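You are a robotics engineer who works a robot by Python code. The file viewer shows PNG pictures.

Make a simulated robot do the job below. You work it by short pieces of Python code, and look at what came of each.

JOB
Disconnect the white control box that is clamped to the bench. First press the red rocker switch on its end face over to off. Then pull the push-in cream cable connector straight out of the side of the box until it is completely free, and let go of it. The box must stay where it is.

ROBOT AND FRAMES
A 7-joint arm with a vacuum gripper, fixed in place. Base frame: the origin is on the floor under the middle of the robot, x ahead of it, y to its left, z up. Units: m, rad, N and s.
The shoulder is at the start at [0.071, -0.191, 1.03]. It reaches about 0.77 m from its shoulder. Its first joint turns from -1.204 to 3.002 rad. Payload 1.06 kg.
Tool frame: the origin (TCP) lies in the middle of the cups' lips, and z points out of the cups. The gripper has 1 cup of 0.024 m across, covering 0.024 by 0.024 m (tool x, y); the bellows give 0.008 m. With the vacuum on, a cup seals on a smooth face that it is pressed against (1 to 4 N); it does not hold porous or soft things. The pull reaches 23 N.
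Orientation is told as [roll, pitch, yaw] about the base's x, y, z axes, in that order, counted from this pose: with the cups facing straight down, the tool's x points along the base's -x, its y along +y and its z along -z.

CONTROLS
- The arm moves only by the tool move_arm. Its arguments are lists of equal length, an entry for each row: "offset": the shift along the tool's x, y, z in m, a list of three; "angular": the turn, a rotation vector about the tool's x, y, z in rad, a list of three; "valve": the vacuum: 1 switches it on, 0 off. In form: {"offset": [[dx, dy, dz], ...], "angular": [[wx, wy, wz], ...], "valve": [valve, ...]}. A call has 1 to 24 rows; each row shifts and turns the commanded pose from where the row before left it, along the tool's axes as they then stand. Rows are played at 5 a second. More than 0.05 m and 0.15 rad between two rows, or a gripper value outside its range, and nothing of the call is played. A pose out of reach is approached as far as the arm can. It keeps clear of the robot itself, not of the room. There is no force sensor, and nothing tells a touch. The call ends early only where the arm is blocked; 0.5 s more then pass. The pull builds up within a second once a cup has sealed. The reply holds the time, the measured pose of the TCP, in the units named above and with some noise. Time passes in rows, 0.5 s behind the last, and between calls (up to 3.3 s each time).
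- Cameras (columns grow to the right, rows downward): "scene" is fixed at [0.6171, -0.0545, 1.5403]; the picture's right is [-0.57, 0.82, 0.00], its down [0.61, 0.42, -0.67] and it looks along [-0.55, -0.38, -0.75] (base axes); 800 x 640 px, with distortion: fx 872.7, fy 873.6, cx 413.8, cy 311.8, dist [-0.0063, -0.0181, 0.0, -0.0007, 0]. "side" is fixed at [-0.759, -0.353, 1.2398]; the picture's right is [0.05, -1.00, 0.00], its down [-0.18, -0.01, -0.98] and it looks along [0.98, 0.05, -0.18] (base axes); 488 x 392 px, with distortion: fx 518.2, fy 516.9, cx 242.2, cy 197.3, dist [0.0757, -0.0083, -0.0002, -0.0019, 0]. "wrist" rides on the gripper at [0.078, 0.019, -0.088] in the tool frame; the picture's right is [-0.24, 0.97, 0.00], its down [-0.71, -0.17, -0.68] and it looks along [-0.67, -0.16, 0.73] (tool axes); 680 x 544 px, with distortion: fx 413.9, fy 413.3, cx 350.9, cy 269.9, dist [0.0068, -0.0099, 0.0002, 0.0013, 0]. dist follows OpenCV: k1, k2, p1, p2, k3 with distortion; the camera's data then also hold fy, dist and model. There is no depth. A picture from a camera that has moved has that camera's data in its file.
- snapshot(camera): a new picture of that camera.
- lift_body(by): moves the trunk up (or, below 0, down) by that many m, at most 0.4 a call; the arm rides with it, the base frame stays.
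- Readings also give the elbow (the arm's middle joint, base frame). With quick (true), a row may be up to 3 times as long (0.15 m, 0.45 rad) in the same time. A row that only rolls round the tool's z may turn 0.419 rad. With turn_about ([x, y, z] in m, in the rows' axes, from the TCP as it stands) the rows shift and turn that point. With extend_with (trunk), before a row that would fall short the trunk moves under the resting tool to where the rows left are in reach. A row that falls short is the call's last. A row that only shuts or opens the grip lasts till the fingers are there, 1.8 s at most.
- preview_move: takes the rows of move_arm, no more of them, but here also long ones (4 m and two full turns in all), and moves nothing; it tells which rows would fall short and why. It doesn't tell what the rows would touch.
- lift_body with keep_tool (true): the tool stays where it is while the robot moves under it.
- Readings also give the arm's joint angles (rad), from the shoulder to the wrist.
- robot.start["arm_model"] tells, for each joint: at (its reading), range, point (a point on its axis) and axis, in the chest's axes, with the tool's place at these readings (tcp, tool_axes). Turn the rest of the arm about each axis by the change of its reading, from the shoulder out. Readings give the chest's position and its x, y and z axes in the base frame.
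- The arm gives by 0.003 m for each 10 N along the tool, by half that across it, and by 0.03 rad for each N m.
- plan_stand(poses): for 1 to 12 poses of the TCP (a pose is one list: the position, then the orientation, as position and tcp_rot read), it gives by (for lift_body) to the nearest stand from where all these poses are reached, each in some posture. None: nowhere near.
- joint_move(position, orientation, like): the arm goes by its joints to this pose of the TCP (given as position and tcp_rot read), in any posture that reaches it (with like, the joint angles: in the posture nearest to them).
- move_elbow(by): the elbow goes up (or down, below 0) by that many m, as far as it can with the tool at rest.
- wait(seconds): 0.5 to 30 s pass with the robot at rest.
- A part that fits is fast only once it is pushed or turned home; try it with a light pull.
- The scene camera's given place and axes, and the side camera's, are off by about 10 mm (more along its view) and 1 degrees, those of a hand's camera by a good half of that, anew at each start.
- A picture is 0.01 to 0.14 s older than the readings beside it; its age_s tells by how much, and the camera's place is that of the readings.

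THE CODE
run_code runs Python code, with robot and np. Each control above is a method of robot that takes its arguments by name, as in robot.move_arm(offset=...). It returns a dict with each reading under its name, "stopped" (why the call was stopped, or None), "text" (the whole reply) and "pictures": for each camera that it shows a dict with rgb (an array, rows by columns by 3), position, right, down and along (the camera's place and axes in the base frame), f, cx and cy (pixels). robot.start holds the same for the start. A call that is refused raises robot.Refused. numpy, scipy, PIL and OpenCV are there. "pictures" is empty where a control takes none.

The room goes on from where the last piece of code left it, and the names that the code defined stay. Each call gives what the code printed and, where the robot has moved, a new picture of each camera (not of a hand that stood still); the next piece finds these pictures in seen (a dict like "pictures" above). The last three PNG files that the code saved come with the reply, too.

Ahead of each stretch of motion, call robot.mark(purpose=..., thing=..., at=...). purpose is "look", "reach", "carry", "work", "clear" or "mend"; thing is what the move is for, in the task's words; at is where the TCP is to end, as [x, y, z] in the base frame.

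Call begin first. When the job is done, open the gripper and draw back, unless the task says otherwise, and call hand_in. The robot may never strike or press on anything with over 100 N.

Request:
begin()

```text
The code runs in /workdir/runs/start0.
time_s: 0.0
position: [0.1967, -0.2747, 1.1122]
tcp_rot: [0.002, -0.002, 0.0]
joint angles: [0.995, 1.976, 0.379, 2.108, -0.74, 2.011, -2.421]
elbow: [0.0411, -0.4645, 1.159]
trunk travel left (down, up): [-0.325, 0.167]
chest position: [0.0534, -0.0011, 1.0413]
chest axes: [[0.8535, 0.0003, -0.5212], [-0.0004, 1.0, 0.0], [0.5212, 0.0002, 0.8535]]
at 0 s; pictures: scene, wrist, side
```

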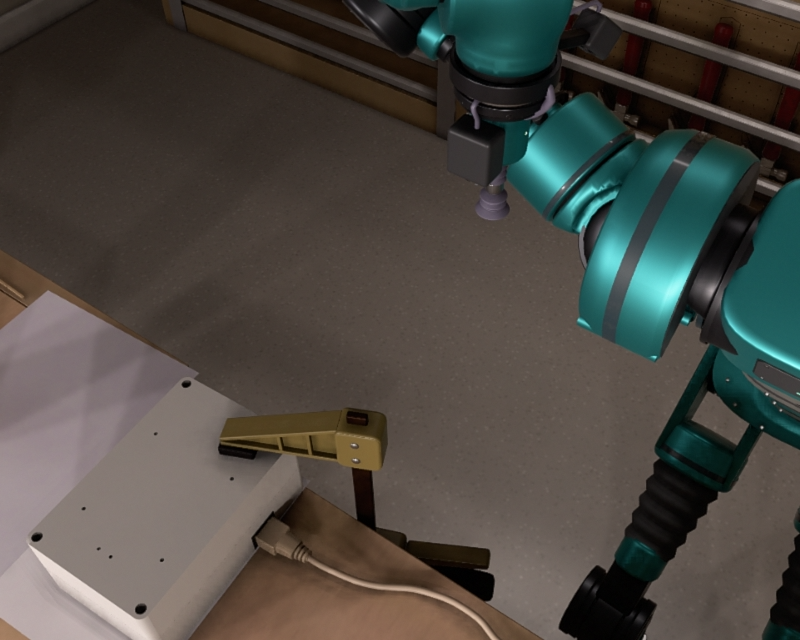

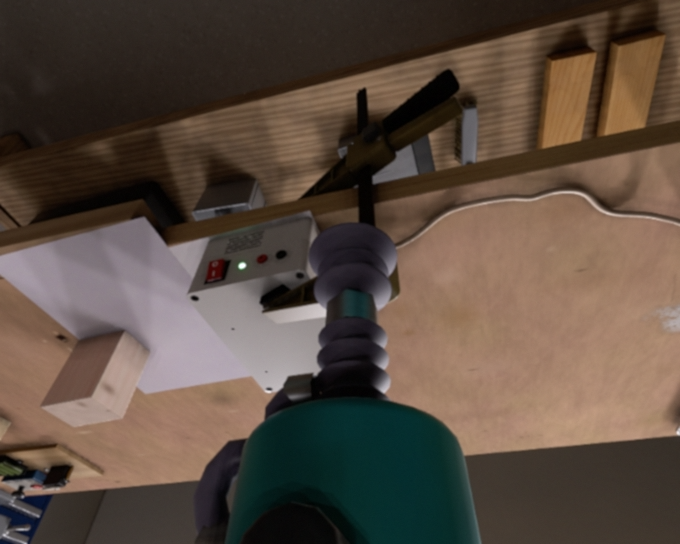

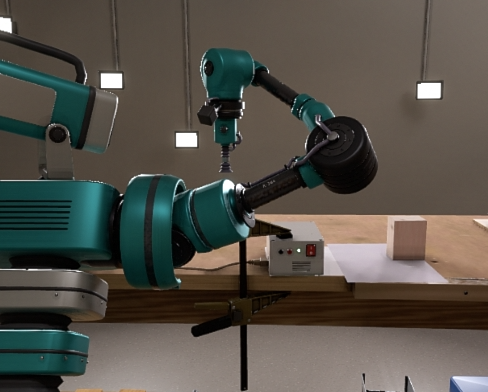

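```python
import cv2, json
from PIL import Image
S=robot.start
print(S.keys())
for k,v in S.items():
    if k not in('pictures',): print(k, v)
for c,p in S['pictures'].items():
    print(c,{k:(v if k!='rgb' else v.shape) for k,v in p.items()})
def crop(p,box,scale,name):
    im=Image.fromarray(p['rgb']).crop(box)
    im=im.resize((int(im.width*scale),int(im.height*scale)),Image.LANCZOS); im.save(name)
P0=S['pictures']
crop(P0['scene'],(0,360,400,640),3,'a.png')
crop(P0['wrist'],(170,180,410,400),4,'b.png')
crop(P0['side'],(220,200,360,320),8,'c.png')
```

```text
dict_keys(['stopped', 'text', 'time_s', 'position', 'tcp_rot', 'joint angles', 'elbow', 'trunk travel left (down, up)', 'chest position', 'chest axes', 'pictures', 'arm_model'])
stopped None
text time_s: 0.0
position: [0.1967, -0.2747, 1.1122]
tcp_rot: [0.002, -0.002, 0.0]
joint angles: [0.995, 1.976, 0.379, 2.108, -0.74, 2.011, -2.421]
elbow: [0.0411, -0.4645, 1.159]
trunk travel left (down, up): [-0.325, 0.167]
chest position: [0.0534, -0.0011, 1.0413]
chest axes: [[0.8535, 0.0003, -0.5212], [-0.0004, 1.0, 0.0], [0.5212, 0.0002, 0.8535]]
time_s 0.0
position [0.1967, -0.2747, 1.1122]
tcp_rot [0.002, -0.002, 0.0]
joint angles [0.995, 1.976, 0.379, 2.108, -0.74, 2.011, -2.421]
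elbow [0.0411, -0.4645, 1.159]
trunk travel left (down, up) [-0.325, 0.167]
chest position [0.0534, -0.0011, 1.0413]
chest axes [[0.8535, 0.0003, -0.5212], [-0.0004, 1.0, 0.0], [0.5212, 0.0002, 0.8535]]
arm_model {'at': [0.99484, 1.97501, 0.37961, 2.10871, -0.74089, 2.00992, -2.4213], 'range': [[-1.15192, 2.96706], [-0.40143, 2.56563], [-2.56563, 2.56563], [0.03491, 2.51327], [-2.86234, 2.86234], [-2.00713, 2.00713], [-3.00197, 3.00197]], 'point': [[0.02, -0.1244, 0.0], [0.02, -0.1914, 0.0], [-0.0098, -0.2746, 0.0194], [-0.0731, -0.4645, 0.0923], [-0.0461, -0.432, 0.1758], [-0.0117, -0.2744, 0.2914], [0.017, -0.2744, 0.2445]], 'axis': [[0.0, -1.0, 0.0], [-0.5447, 0.0, -0.8386], [-0.3298, -0.9194, 0.2142], [-0.918, 0.3652, 0.1544], [0.3581, 0.5962, 0.7186], [-0.5624, 0.752, -0.3437], [0.5223, 0.0009, -0.8528]], 'slides': [False, False, False, False, False, False, False], 'tcp': [0.0838, -0.2743, 0.1354], 'tool_axes': [[-0.8528, 0.0006, -0.5223], [0.0001, 1.0, 0.0011], [0.5223, 0.0009, -0.8528]]}
scene {'position': array([ 0.6171, -0.0545,  1.5403]), 'right': array([-0.5663,  0.8242,  0.    ]), 'down': array([ 0.6145,  0.4222, -0.6665]), 'along': array([-0.5493, -0.3774, -0.7455]), 'f': 872.7, 'cx': 413.8, 'cy': 311.8, 'fy': 873.6, 'dist': array([-0.0063, -0.0181,  0.    , -0.0007,  0.    ]), 'model': 'radial', 'age_s': 0.118, 'rgb': (640, 800, 3)}
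wrist {'position': array([ 0.1181, -0.2549,  1.2012]), 'right': array([0.2363, 0.9717, 0.0018]), 'down': array([ 0.7073, -0.1732,  0.6854]), 'along': array([ 0.6663, -0.1607, -0.7281]), 'f': 413.9, 'cx': 350.9, 'cy': 269.9, 'fy': 413.3, 'dist': array([ 0.0068, -0.0099,  0.0002,  0.0013,  0.    ]), 'model': 'radial', 'age_s': 0.029, 'rgb': (544, 680, 3)}
side {'position': array([-0.759 , -0.353 ,  1.2398]), 'right': array([ 0.0539, -0.9985,  0.    ]), 'down': array([-0.1825, -0.0098, -0.9832]), 'along': array([ 0.9817,  0.053 , -0.1828]), 'f': 518.2, 'cx': 242.2, 'cy': 197.3, 'fy': 516.9, 'dist': array([ 0.0757, -0.0083, -0.0002, -0.0019,  0.    ]), 'model': 'radial', 'age_s': 0.087, 'rgb': (392, 488, 3)}
at 0 s; pictures: a.png, b.png, c.png
```

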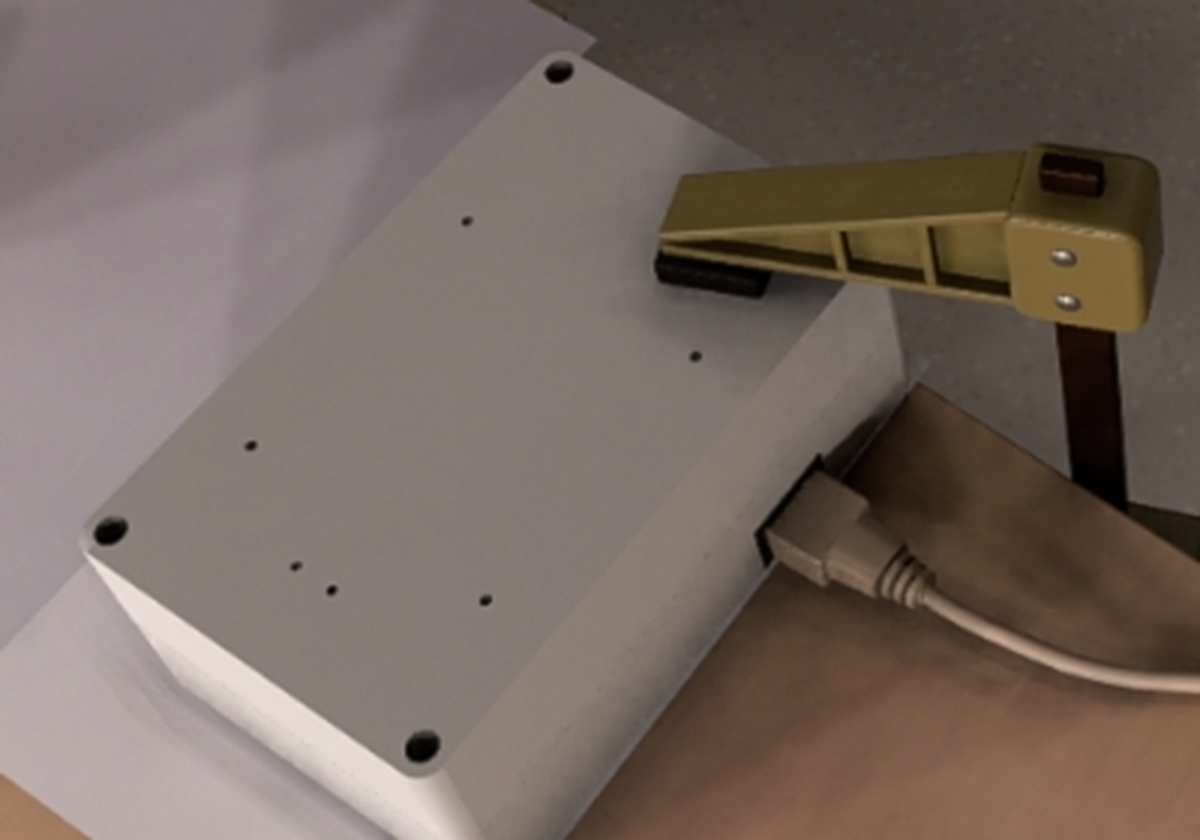

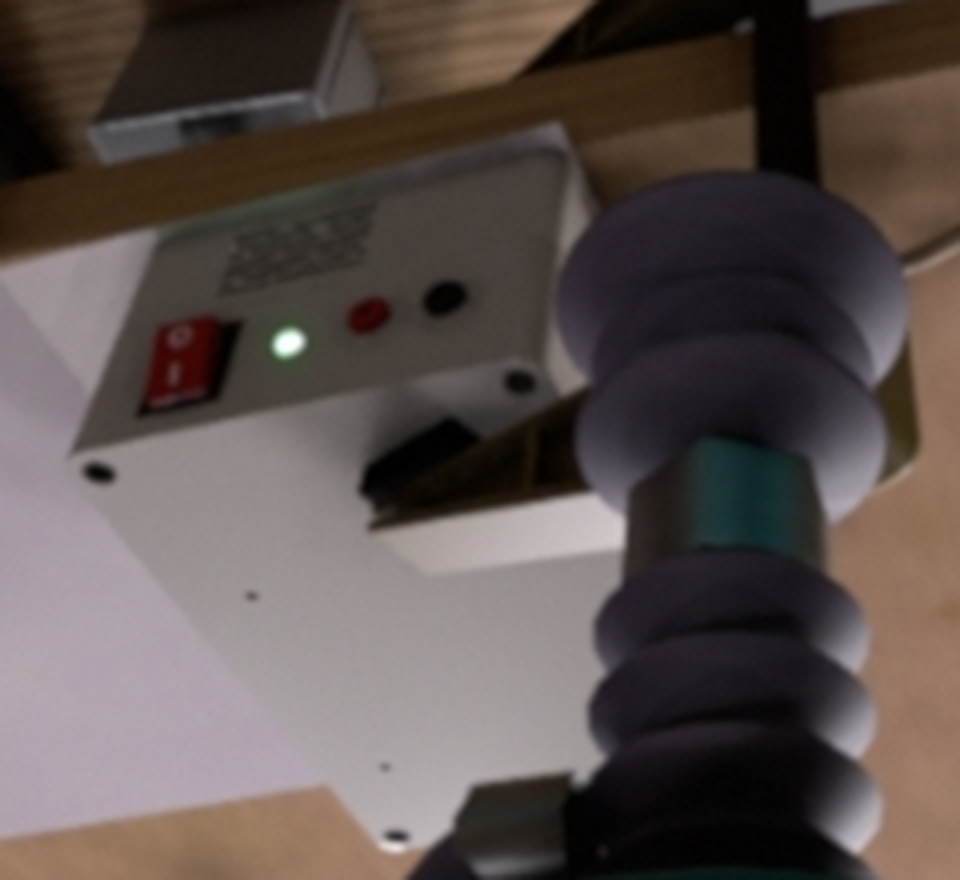

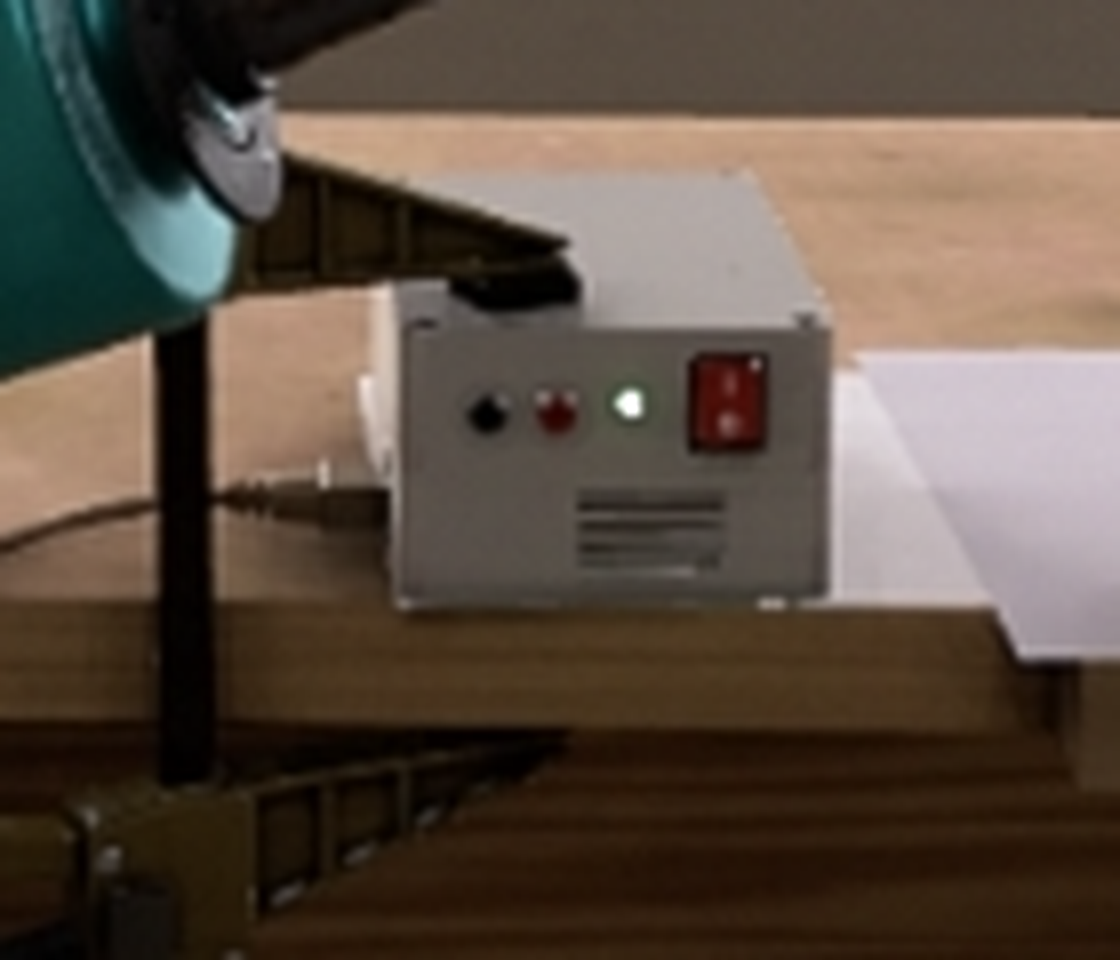

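```python
from scipy.spatial.transform import Rotation as Rot
from scipy.optimize import least_squares
np.set_printoptions(precision=4,suppress=True)
def K(p): return np.array([[p['f'],0,p['cx']],[0,p['fy'],p['cy']],[0,0,1.]])
def Rc(p): return np.stack([p['right'],p['down'],p['along']],1)
def ray(p,uv):
    n=cv2.undistortPoints(np.array([[uv]],float),K(p),np.array(p['dist'],float))[0,0]
    d=Rc(p)@np.array([n[0],n[1],1.]); return np.array(p['position']),d/np.linalg.norm(d)
def proj(p,X):
    X=np.atleast_2d(np.array(X,float))
    Xc=(X-p['position'])@Rc(p)
    return cv2.projectPoints(Xc,np.zeros(3),np.zeros(3),K(p),np.array(p['dist'],float))[0][:,0]
def tri(obs):
    A=np.zeros((3,3));b=np.zeros(3)
    for p,uv in obs:
        o,d=ray(p,uv);M=np.eye(3)-np.outer(d,d);A+=M;b+=M@o
    X=np.linalg.solve(A,b)
    return X,[ (proj(p,X)[0]-uv).round(1) for p,uv in obs]
def onz(p,uv,z):
    o,d=ray(p,uv);return o+d*(z-o[2])/d[2]
sc,wr,sd=P0['scene'],P0['wrist'],P0['side']
A=lambda x,y:((x+.5)/3-.5,(y+.5)/3-.5+360)
B=lambda x,y:((x+.5)/4-.5+170,(y+.5)/4-.5+180)
C=lambda x,y:((x+.5)/8-.5+220,(y+.5)/8-.5+200)
print('NR',tri([(sc,A(559,72)),(wr,B(98,472)),(sd,C(806,320))]))
print('NR sw',tri([(sc,A(559,72)),(wr,B(98,472))]))
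print('FR',tri([(sc,A(111,531)),(wr,B(396,836))]))
print('h1',tri([(sc,A(467,221)),(wr,B(252,596))]))
print('h2',tri([(sc,A(251,445)),(wr,B(385,767))]))
print('NL',tri([(wr,B(519,382)),(sd,C(423,323))]))
print('led',tri([(wr,B(288,342)),(sd,C(629,403))]))
print('O',tri([(wr,B(180,336)),(sd,C(730,422))]))
print('I',tri([(wr,B(175,374)),(sd,C(730,383))]))
print('cable root',tri([(sc,A(925,595)),(sd,C(222,497))]))
def avg(cam,n=6):
    ps=[robot.snapshot(camera=cam)['pictures'][cam] for i in range(n)]
    p=dict(ps[-1]);p['rgb']=np.mean([q['rgb'].astype(float) for q in ps],0).round().astype(np.uint8);return p
Q0={c:avg(c) for c in('scene','wrist','side')}
crop(Q0['scene'],(230,490,350,590),9,'a.png')
crop(Q0['wrist'],(185,235,255,305),14,'b.png')
crop(Q0['side'],(235,235,335,285),12,'c.png')
```

```text
NR (array([ 0.3565, -0.466 ,  0.9406]), [array([3.6, 5.3]), array([-4.6,  1. ]), array([ 0.3, -0.8])])
NR sw (array([ 0.3565, -0.4654,  0.9428]), [array([3.6, 4.1]), array([-4.6,  2.6])])
FR (array([ 0.5227, -0.4571,  0.942 ]), [array([4. , 4.2]), array([-3.1,  2.2])])
h1 (array([ 0.4071, -0.4502,  0.9427]), [array([3.8, 4.1]), array([-4.1,  2.5])])
h2 (array([ 0.4866, -0.4463,  0.9427]), [array([4. , 4.2]), array([-3.4,  2.3])])
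NL (array([ 0.356 , -0.3597,  0.9363]), [array([-0.3,  0.2]), array([-0.1,  0.1])])
led (array([ 0.349 , -0.4163,  0.9161]), [array([-0.5,  0.4]), array([-0.2,  0.2])])
O (array([ 0.3448, -0.4433,  0.912 ]), [array([-1. ,  0.7]), array([-0.4,  0.3])])
I (array([ 0.3475, -0.4433,  0.9223]), [array([-1. ,  0.8]), array([-0.4,  0.3])])
cable root (array([ 0.3974, -0.3062,  0.8735]), [array([4.1, 2.6]), array([ 1.6, -0.5])])
at 0 s; pictures: a.png, b.png, c.png
```

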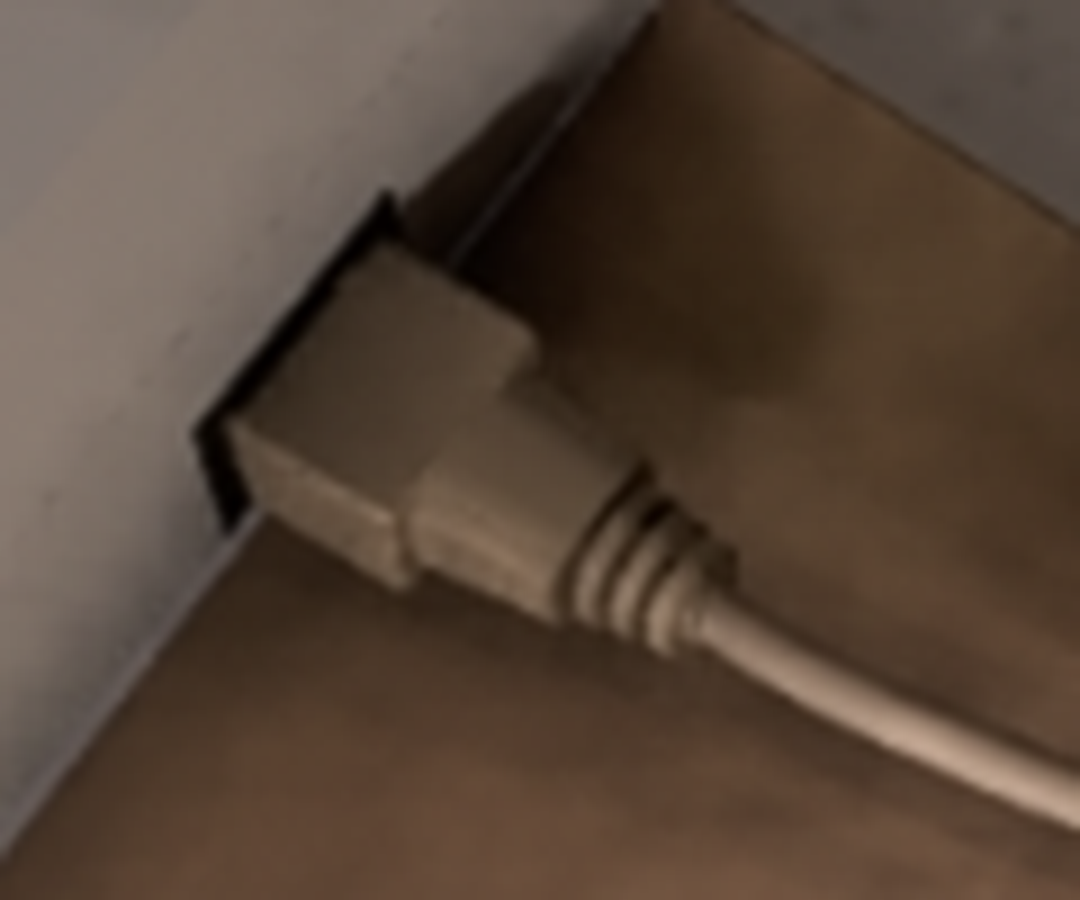

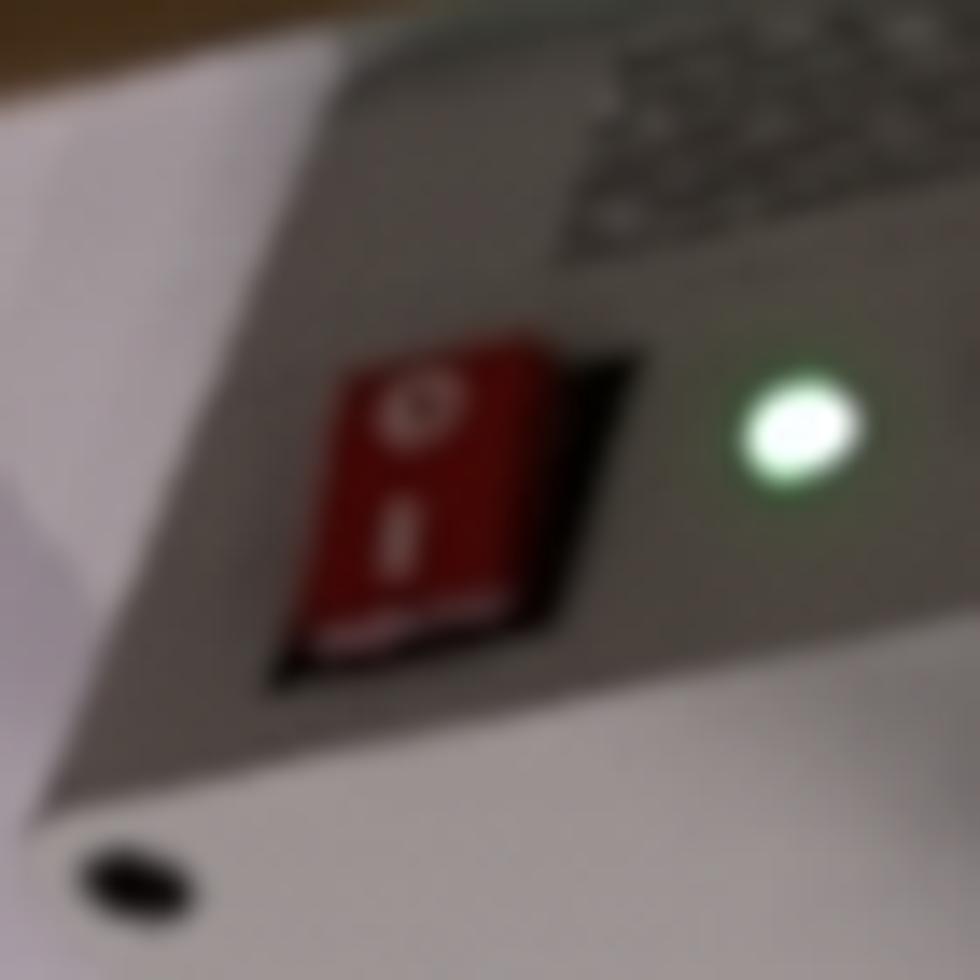

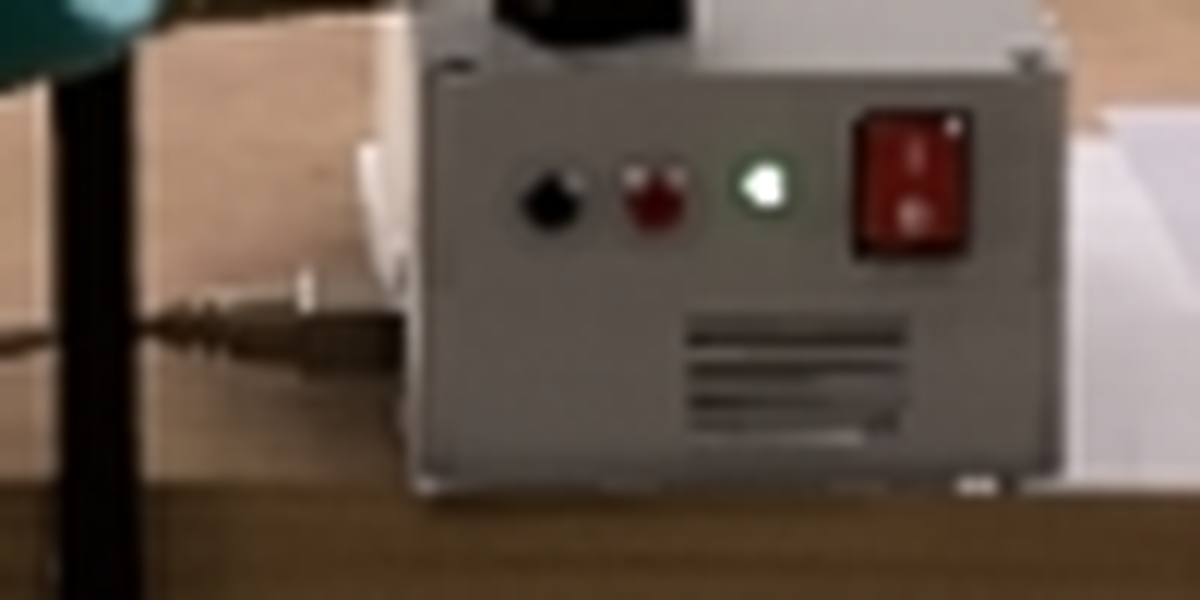

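```python
crop(Q0['scene'],(400,0,640,240),4.5,'a.png')
crop(Q0['side'],(170,35,290,185),7,'b.png')
crop(Q0['wrist'],(180,200,520,544),3,'c.png')
tcp0=np.array(S['position'])
for c in Q0: print(c,proj(Q0[c],[tcp0,tcp0+[0,0,.05],tcp0+[0,0,.1],tcp0+[0,0,.15],tcp0+[0,0,.2]]))
```

```text
scene [[491.7575 220.7958]
 [496.6121 166.2809]
 [502.0988 104.529 ]
 [508.3434  34.0312]
 [515.5014 -47.1344]]
wrist [[    348.0573     263.1095]
 [    347.3442     429.0423]
 [    346.4612     834.6956]
 [   1737.8467 -242604.5296]
 [    313.5238   15524.337 ]]
side [[227.8795 170.6726]
 [227.7257 143.8083]
 [227.5571 116.3567]
 [227.3731  88.2634]
 [227.1725  59.4701]]
at 0 s; pictures: a.png, b.png, c.png
```

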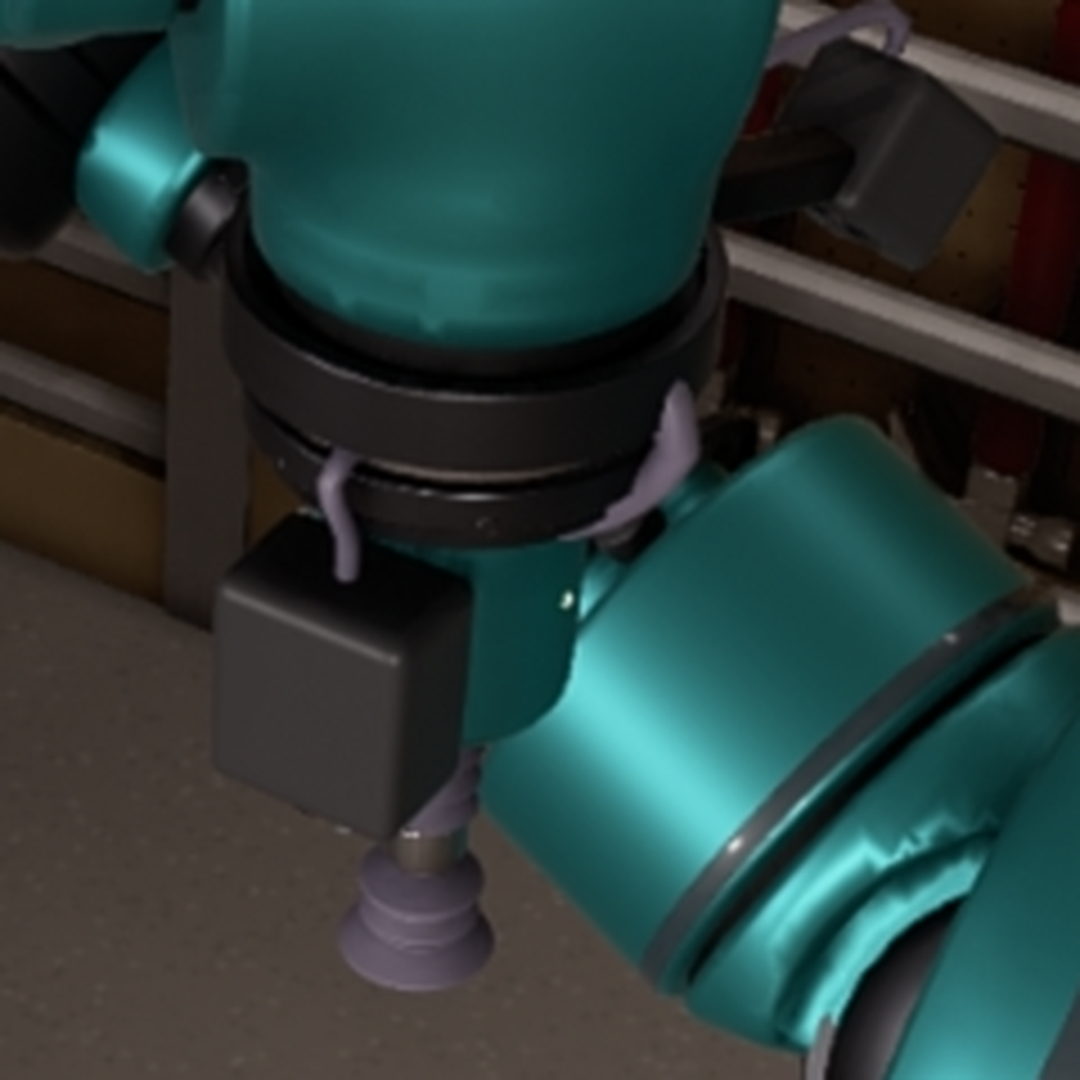

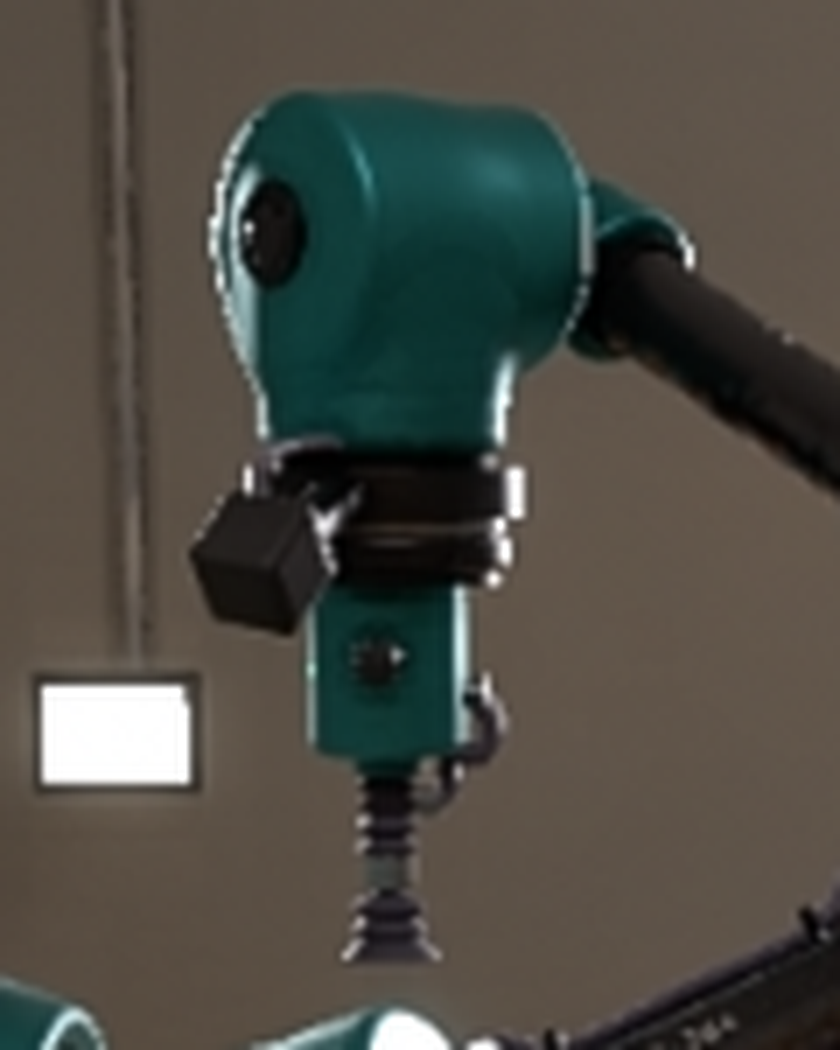

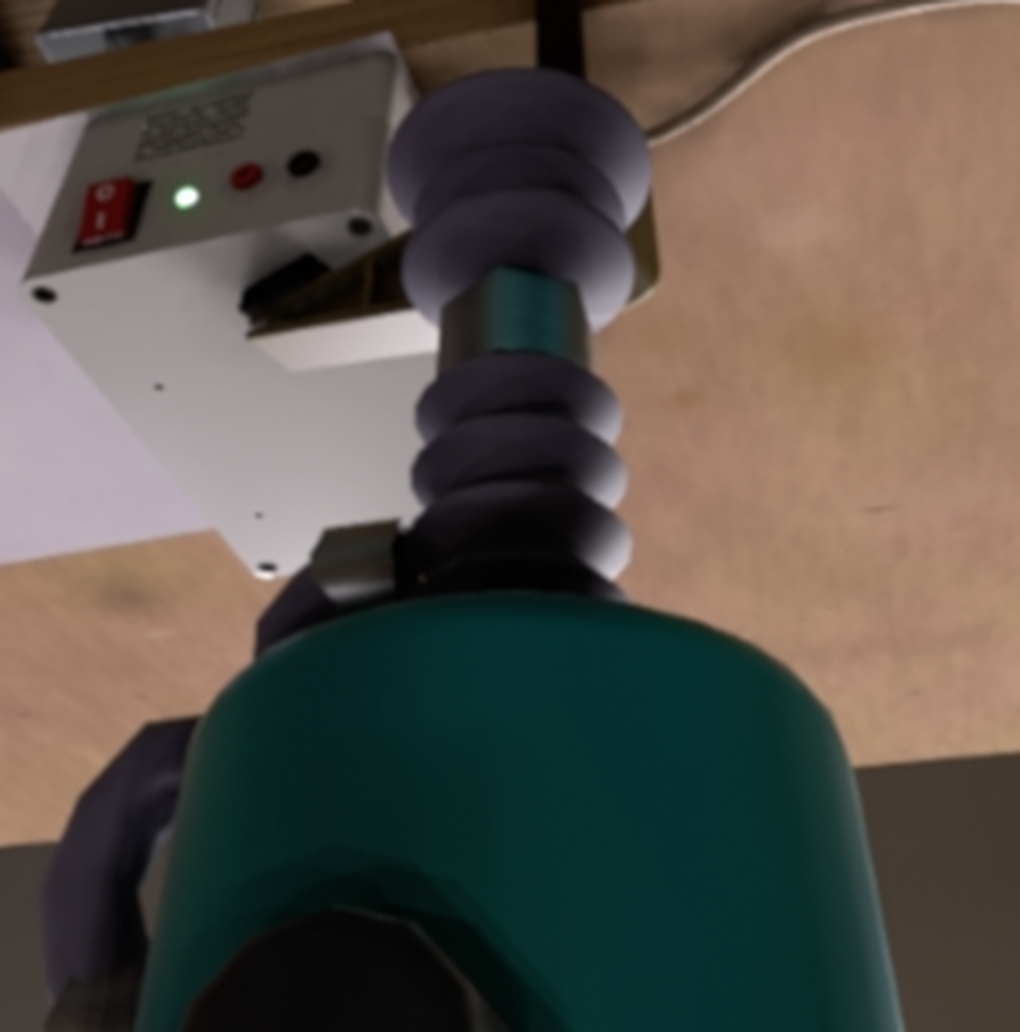

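```python
def blob(p,uv,r=5,dark=True):
    g=p['rgb'].astype(float).mean(2)
    u,v=uv
    for _ in range(3):
        x0,y0=int(round(u))-r,int(round(v))-r
        w=g[y0:y0+2*r+1,x0:x0+2*r+1]
        if not dark: w=-w
        bg=np.median(np.r_[w[0],w[-1],w[:,0],w[:,-1]])
        d=bg-w; d=np.clip(d-0.35*d.max(),0,None)
        yy,xx=np.mgrid[:2*r+1,:2*r+1]
        u,v=x0+(d*xx).sum()/d.sum(),y0+(d*yy).sum()/d.sum()
    return np.array([u,v])
sc,wr,sd=Q0['scene'],Q0['wrist'],Q0['side']
F={'scene':{},'wrist':{},'side':{}}
for n,uv,r in [('NR',A(559,72),6),('FR',A(111,531),7),('FL',A(422,746),7),('h1',A(467,221),3),('h2',A(251,445),3),('h3',A(695,356),3),('h4',A(486,600),3),('h5',A(296,566),3),('h6',A(331,590),3)]:
    F['scene'][n]=blob(sc,uv,r)
for n,uv,r in [('NR',B(98,472),5),('FR',B(396,836),4),('NL',B(519,382),5),('h1',B(252,596),3),('h2',B(385,767),3)]:
    F['wrist'][n]=blob(wr,uv,r)
F['wrist']['led']=blob(wr,B(288,342),6,False)
F['side']['led']=blob(sd,C(629,403),3,False)
print(F)
def grid(p,box,scale,name,step=10,pts=None):
    im=np.array(Image.fromarray(p['rgb']).crop(box).resize((int((box[2]-box[0])*scale),int((box[3]-box[1])*scale)),Image.BICUBIC)).astype(float)
    im=(255*(np.clip(im/np.percentile(im,99.5),0,1))**0.8).astype(np.uint8).copy()
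    for x in range((box[0]//step+1)*step,box[2],step):
        X=int((x-box[0]+.5)*scale); cv2.line(im,(X,0),(X,10),(255,255,0),1); cv2.putText(im,str(x),(X-12,24),0,.4,(255,255,0),1)
    for y in range((box[1]//step+1)*step,box[3],step):
        Y=int((y-box[1]+.5)*scale); cv2.line(im,(0,Y),(10,Y),(255,255,0),1); cv2.putText(im,str(y),(12,Y+4),0,.4,(255,255,0),1)
    if pts is not None:
        for q in pts:
            cv2.circle(im,(int((q[0]-box[0]+.5)*scale),int((q[1]-box[1]+.5)*scale)),2,(0,255,0),-1)
    Image.fromarray(im).save(name)
grid(sc,(465,175,520,230),16,'a.png')
grid(wr,(295,210,410,325),8,'b.png')
grid(sc,(240,500,320,580),12,'c.png')
```

```text
{'scene': {'NR': array([185.8049, 384.0603]), 'FR': array([ 36.3522, 537.0426]), 'FL': array([140.2322, 608.9064]), 'h1': array([155.045 , 433.3616]), 'h2': array([ 83.2456, 508.1555]), 'h3': array([231.4497, 478.3044]), 'h4': array([161.4117, 559.8705]), 'h5': array([ 98.1308, 548.329 ]), 'h6': array([110.0874, 556.2902])}, 'wrist': {'NR': array([194.3338, 297.844 ]), 'FR': array([268.7551, 388.5534]), 'NL': array([299.515 , 275.2582]), 'h1': array([232.4553, 328.5494]), 'h2': array([265.8156, 371.3589]), 'led': array([241.7023, 265.2613])}, 'side': {'led': array([298.3017, 250.0067])}}
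at 0 s; pictures: a.png, b.png, c.png
```

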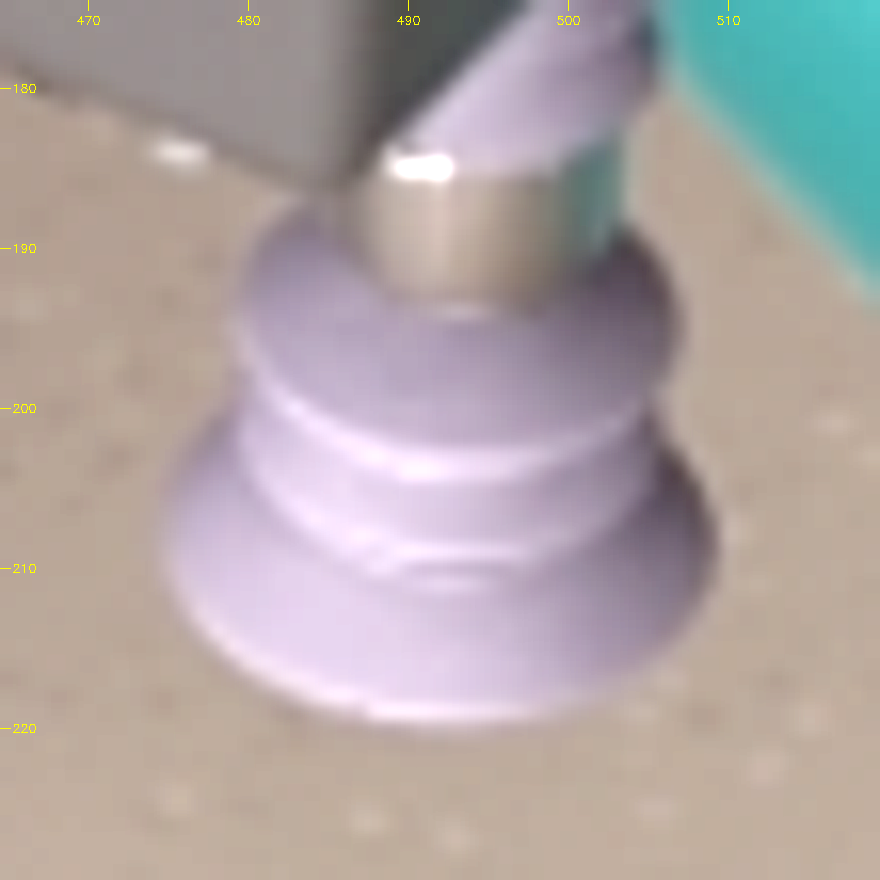

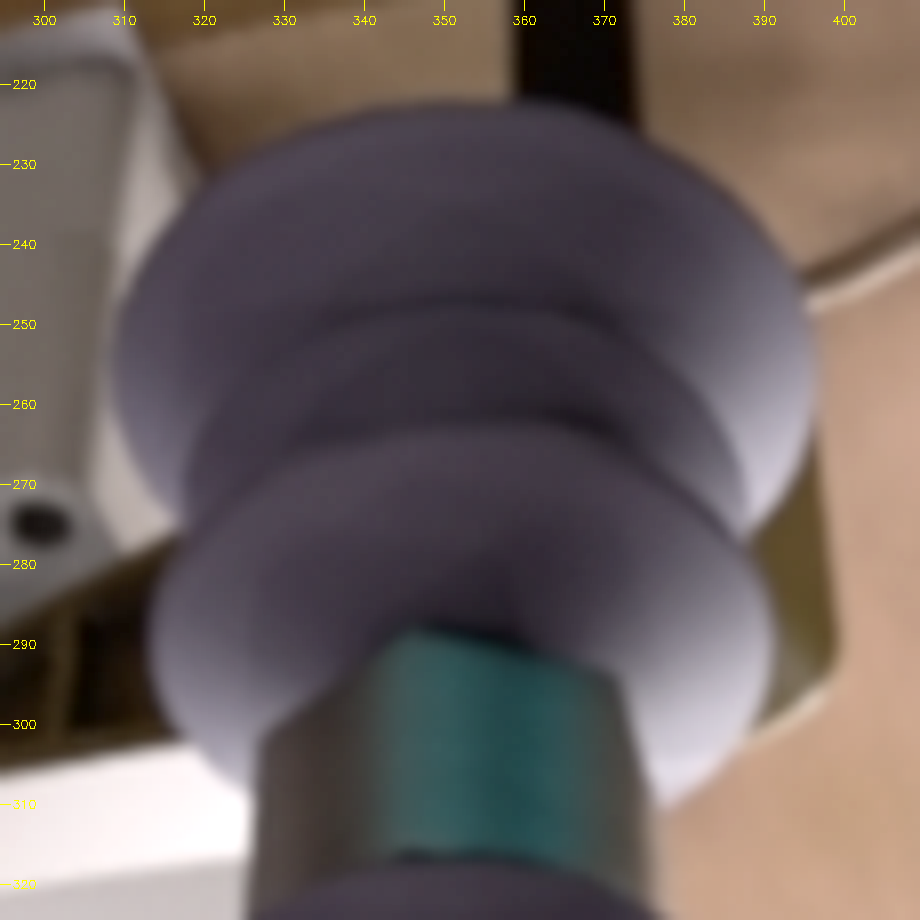

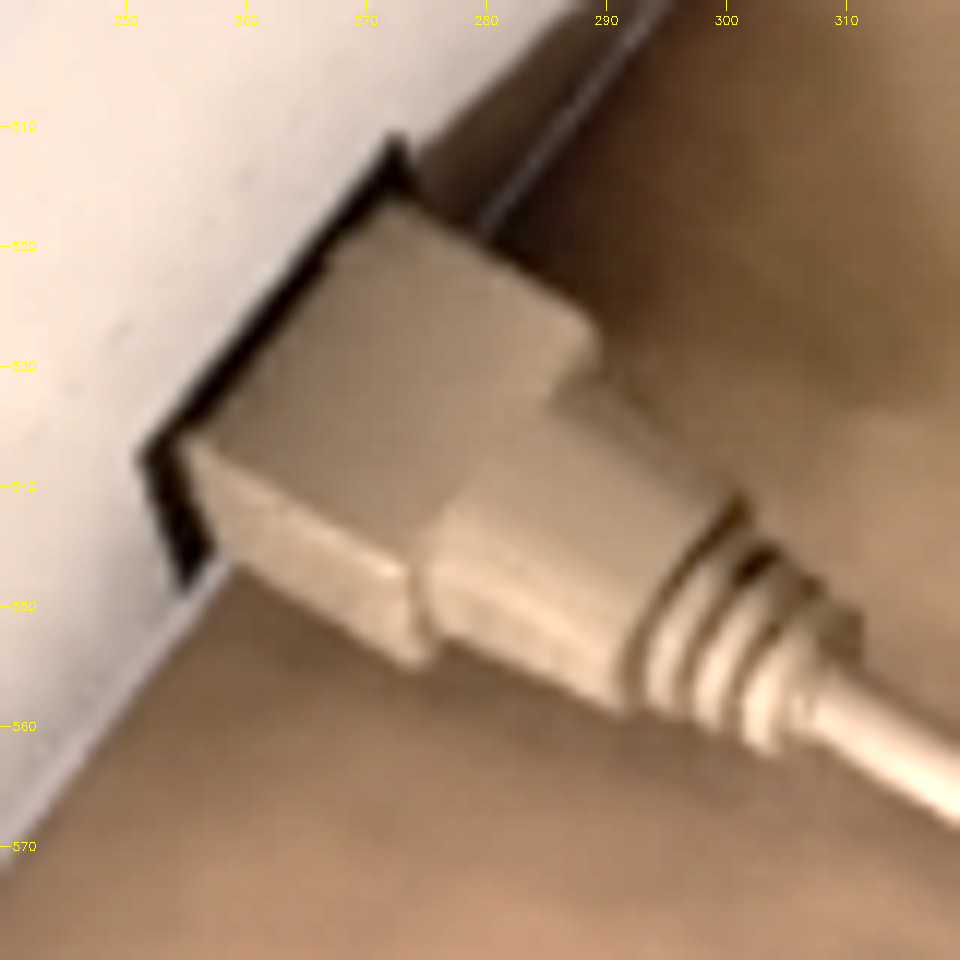

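```python
def Rtool(rpy): return Rot.from_euler('xyz',rpy).as_matrix()@np.diag([-1.,1,-1])
def corr(p,d):
    q=dict(p);R=Rc(p);R2=R@Rot.from_rotvec(d[3:]).as_matrix()
    q['position']=np.array(p['position'])+R@d[:3];q['right'],q['down'],q['along']=R2.T;return q
# parameters: name:(init,sigma)
PR={}
for c,s in(('scene',1),('side',1),('wrist',.55)):
    for i in range(6): PR[f'{c}{i}']=(0,s*([.007,.007,.012][i] if i<3 else .012))
PR.update(bx=(.356,1),by=(-.465,1),bz=(.94,1),yaw=(0.03,1),L=(.166,1),W=(.106,1),H=(.078,.05),m=(.007,.002),
 h1u=(.05,1),h1v=(.015,1),h2u=(.13,1),h2v=(.015,1),ledv=(.05,1),ledw=(-.022,1),ledu=(.001,.002),
 Ov=(.022,1),Ow=(-.028,1),Ou=(.005,.01),Iw=(-.018,1),Iu=(.003,.01),
 cu=(.04,1),cw=(-.06,1),cW=(.026,1),cL=(.022,1),cH=(.013,1),cr=(.05,1),R=(.0125,.001),cup_dz=(0,.0007))
def feats(q):
    m,W,L=q['m'],q['W'],q['L'];v0=W+m
    f=dict(NR=(0,0,0),FR=(L,0,0),NL=(0,W,0),FL=(L,W,0),h1=(q['h1u'],q['h1v'],0),h2=(q['h2u'],q['h2v'],0),
      led=(-m-q['ledu'],q['ledv'],q['ledw']),O=(-m-q['Ou'],q['Ov'],q['Ow']),I=(-m-q['Iu'],q['Ov'],q['Iw']),
      cWN=(q['cu']-q['cW']/2,v0+.001,q['cw']),cWF=(q['cu']+q['cW']/2,v0+.001,q['cw']),
      cON=(q['cu']-q['cW']/2,v0+q['cL'],q['cw']),cOF=(q['cu']+q['cW']/2,v0+q['cL'],q['cw']),
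      cOFb=(q['cu']+q['cW']/2,v0+q['cL'],q['cw']-q['cH']),cONb=(q['cu']-q['cW']/2,v0+q['cL'],q['cw']-q['cH']),
      root=(q['cu'],v0+q['cr'],q['cw']-q['cH']/2),cC=(q['cu'],v0+q['cL']/2,q['cw']))
    return f
def W2(q,loc): return np.array([q['bx'],q['by'],q['bz']])+Rot.from_euler('z',q['yaw']).apply(np.array(loc,float))
def dcam(q,c): return np.array([q[f'{c}{i}'] for i in range(6)])
OBS=[]  # cam, pic, feat, uv, sigma
for c,p in Q0.items():
    for n,uv in F[c].items():
        if n in('NR','FR','NL','FL','h1','h2','led'): OBS.append((c,p,n,uv,.4))
C2=lambda x,y:((x+.5)/12-.5+235,(y+.5)/12-.5+235)
B2=lambda x,y:((x+.5)/14-.5+185,(y+.5)/14-.5+235)
A2=lambda x,y:((x+.5)/12-.5+240,(y+.5)/12-.5+500)
OBS+=[('side',sd,'NR',C2(1025,60),.5),('side',sd,'NL',C2(455,64),.5),('side',sd,'O',C2(913,215),.4),('side',sd,'I',C2(916,156),.4),
('wrist',wr,'O',B2(420,405),.4),('wrist',wr,'I',B2(400,538),.5),
('scene',sc,'cWN',A2(392,195),.8),('scene',sc,'cWF',A2(180,437),.8),('scene',sc,'cON',A2(605,325),.8),('scene',sc,'cOF',A2(405,575),.8),('scene',sc,'cOFb',A2(422,675),.8),
('scene',sc,'root',A2(812,705),1),('side',sd,'root',C2(150,327),1),('side',sd,'cON',C2(300,313),.6),('side',sd,'cONb',C2(300,378),.6)]
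CUP=[('wrist',wr,tcp0,Rtool(S['tcp_rot']),dict(l=308.7,r=396.6,t=222.0)),('scene',sc,tcp0,Rtool(S['tcp_rot']),dict(l=474.7,r=509.3,b=219.9)),
('side',sd,tcp0,Rtool(S['tcp_rot']),dict(l=170+344/7-.5,r=170+440/7-.5,b=35+965/7-.5))]
th=np.linspace(0,2*np.pi,180)
EXTRA=[]
def resid(x,names,show=False):
    q=dict(zip(names,x));f=feats(q);r=[]
    for c,p,n,uv,s in OBS:
        e=proj(corr(p,dcam(q,c)),W2(q,f[n]))[0]-uv
        if show: print(c,n,e.round(1))
        r+=list(e/s)
    for c,p,t,R,o in CUP:
        pts=t+(np.stack([q['R']*np.cos(th),q['R']*np.sin(th),0*th+q['cup_dz']],1))@R.T
        uv=proj(corr(p,dcam(q,c)),pts);e=dict(l=uv[:,0].min(),r=uv[:,0].max(),t=uv[:,1].min(),b=uv[:,1].max())
        ee=[(e[k]-v) for k,v in o.items()]
        if show: print('cup',c,np.round(ee,1))
        r+=[v/.6 for v in ee]
    for fn in EXTRA: r+=list(fn(q))
    r+=[(q[n]-PR[n][0])/PR[n][1] for n in names]
    return np.array(r)
def solve(show=True):
    names=list(PR);x0=np.array([PR[n][0] for n in names],float)
    s=least_squares(resid,x0,args=(names,),x_scale=.01,loss='soft_l1',f_scale=2)
    cov=np.linalg.inv(s.jac.T@s.jac);q=dict(zip(names,s.x))
    if show:
        resid(s.x,names,True)
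        print(', '.join(f'{n}={v:.4f}±{e:.4f}' for n,v,e in zip(names,s.x,np.sqrt(np.diag(cov)))))
        for n in feats(q): print(n,W2(q,feats(q)[n]))
    return q
q=solve()
```

```text
scene NR [ 0.  -0.1]
scene FR [-0.  -0.1]
scene FL [-0. -0.]
scene h1 [0.1 0. ]
scene h2 [-0.   0.1]
wrist NR [0.2 0. ]
wrist FR [0.  0.1]
wrist NL [-0.  -0.1]
wrist h1 [-0.1  0.1]
wrist h2 [-0.1 -0.3]
wrist led [0. 0.]
side led [ 0. -0.]
side NR [ 0.1 -0.1]
side NL [-0.2  0. ]
side O [0.1 0.1]
side I [-0.3  0.1]
wrist O [-0.   0.1]
wrist I [-0.1  0. ]
scene cWN [-0.7 -0.1]
scene cWF [0.2 0.7]
scene cON [-0.3 -0.1]
scene cOF [-0.3  0.4]
scene cOFb [ 0.4 -0.1]
scene root [ 1.2 -1.4]
side root [0.8 0.1]
side cON [-0.  -0.3]
side cONb [-0.   0.2]
cup wrist [-0.   0.1 -0. ]
cup scene [ 0.1 -0.1  0.1]
cup side [ 0.2  0.  -0.2]
scene0=-0.0000±0.0043, scene1=0.0046±0.0033, scene2=-0.0044±0.0077, scene3=-0.0077±0.0050, scene4=-0.0009±0.0064, scene5=0.0013±0.0044, side0=0.0021±0.0054, side1=-0.0014±0.0056, side2=0.0033±0.0103, side3=-0.0005±0.0056, side4=0.0015±0.0054, side5=0.0115±0.0063, wrist0=-0.0008±0.0006, wrist1=0.0013±0.0006, wrist2=0.0021±0.0021, wrist3=-0.0022±0.0034, wrist4=-0.0040±0.0049, wrist5=-0.0021±0.0047, bx=0.3633±0.0024, by=-0.4678±0.0025, bz=0.9364±0.0024, yaw=0.0488±0.0054, L=0.1681±0.0020, W=0.1056±0.0013, H=0.0780±0.0500, m=0.0075±0.0008, h1u=0.0516±0.0007, h1v=0.0124±0.0004, h2u=0.1321±0.0016, h2v=0.0125±0.0004, ledv=0.0488±0.0011, ledw=-0.0213±0.0013, ledu=0.0012±0.0012, Ov=0.0223±0.0010, Ow=-0.0256±0.0012, Ou=0.0072±0.0013, Iw=-0.0150±0.0012, Iu=0.0048±0.0013, cu=0.0506±0.0009, cw=-0.0593±0.0015, cW=0.0225±0.0007, cL=0.0200±0.0007, cH=0.0142±0.0013, cr=0.0467±0.0013, R=0.0125±0.0002, cup_dz=0.0000±0.0007
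NR [ 0.3633 -0.4678  0.9364]
FR [ 0.5312 -0.4596  0.9364]
NL [ 0.3582 -0.3622  0.9364]
FL [ 0.5261 -0.354   0.9364]
h1 [ 0.4143 -0.4529  0.9364]
h2 [ 0.4947 -0.4489  0.9364]
led [ 0.3522 -0.4195  0.9151]
O [ 0.3476 -0.4462  0.9108]
I [ 0.35   -0.4461  0.9214]
cWN [ 0.3971 -0.3518  0.8771]
cWF [ 0.4195 -0.3508  0.8771]
cON [ 0.3962 -0.3329  0.8771]
cOF [ 0.4186 -0.3318  0.8771]
cOFb [ 0.4186 -0.3318  0.8629]
cONb [ 0.3962 -0.3329  0.8629]
root [ 0.4061 -0.3056  0.87  ]
cC [ 0.4079 -0.3423  0.8771]
at 0 s; pictures: none, as the robot has not moved
```

```python
scC,wrC,sdC=[corr(Q0[c],dcam(q,c)) for c in('scene','wrist','side')]
grid(sc,(205,395,405,545),6,'a.png')
grid(sd,(225,205,305,345),8,'b.png')
grid(sc,(435,90,555,225),8,'c.png')
```

```text
at 0 s; pictures: a.png, b.png, c.png
```

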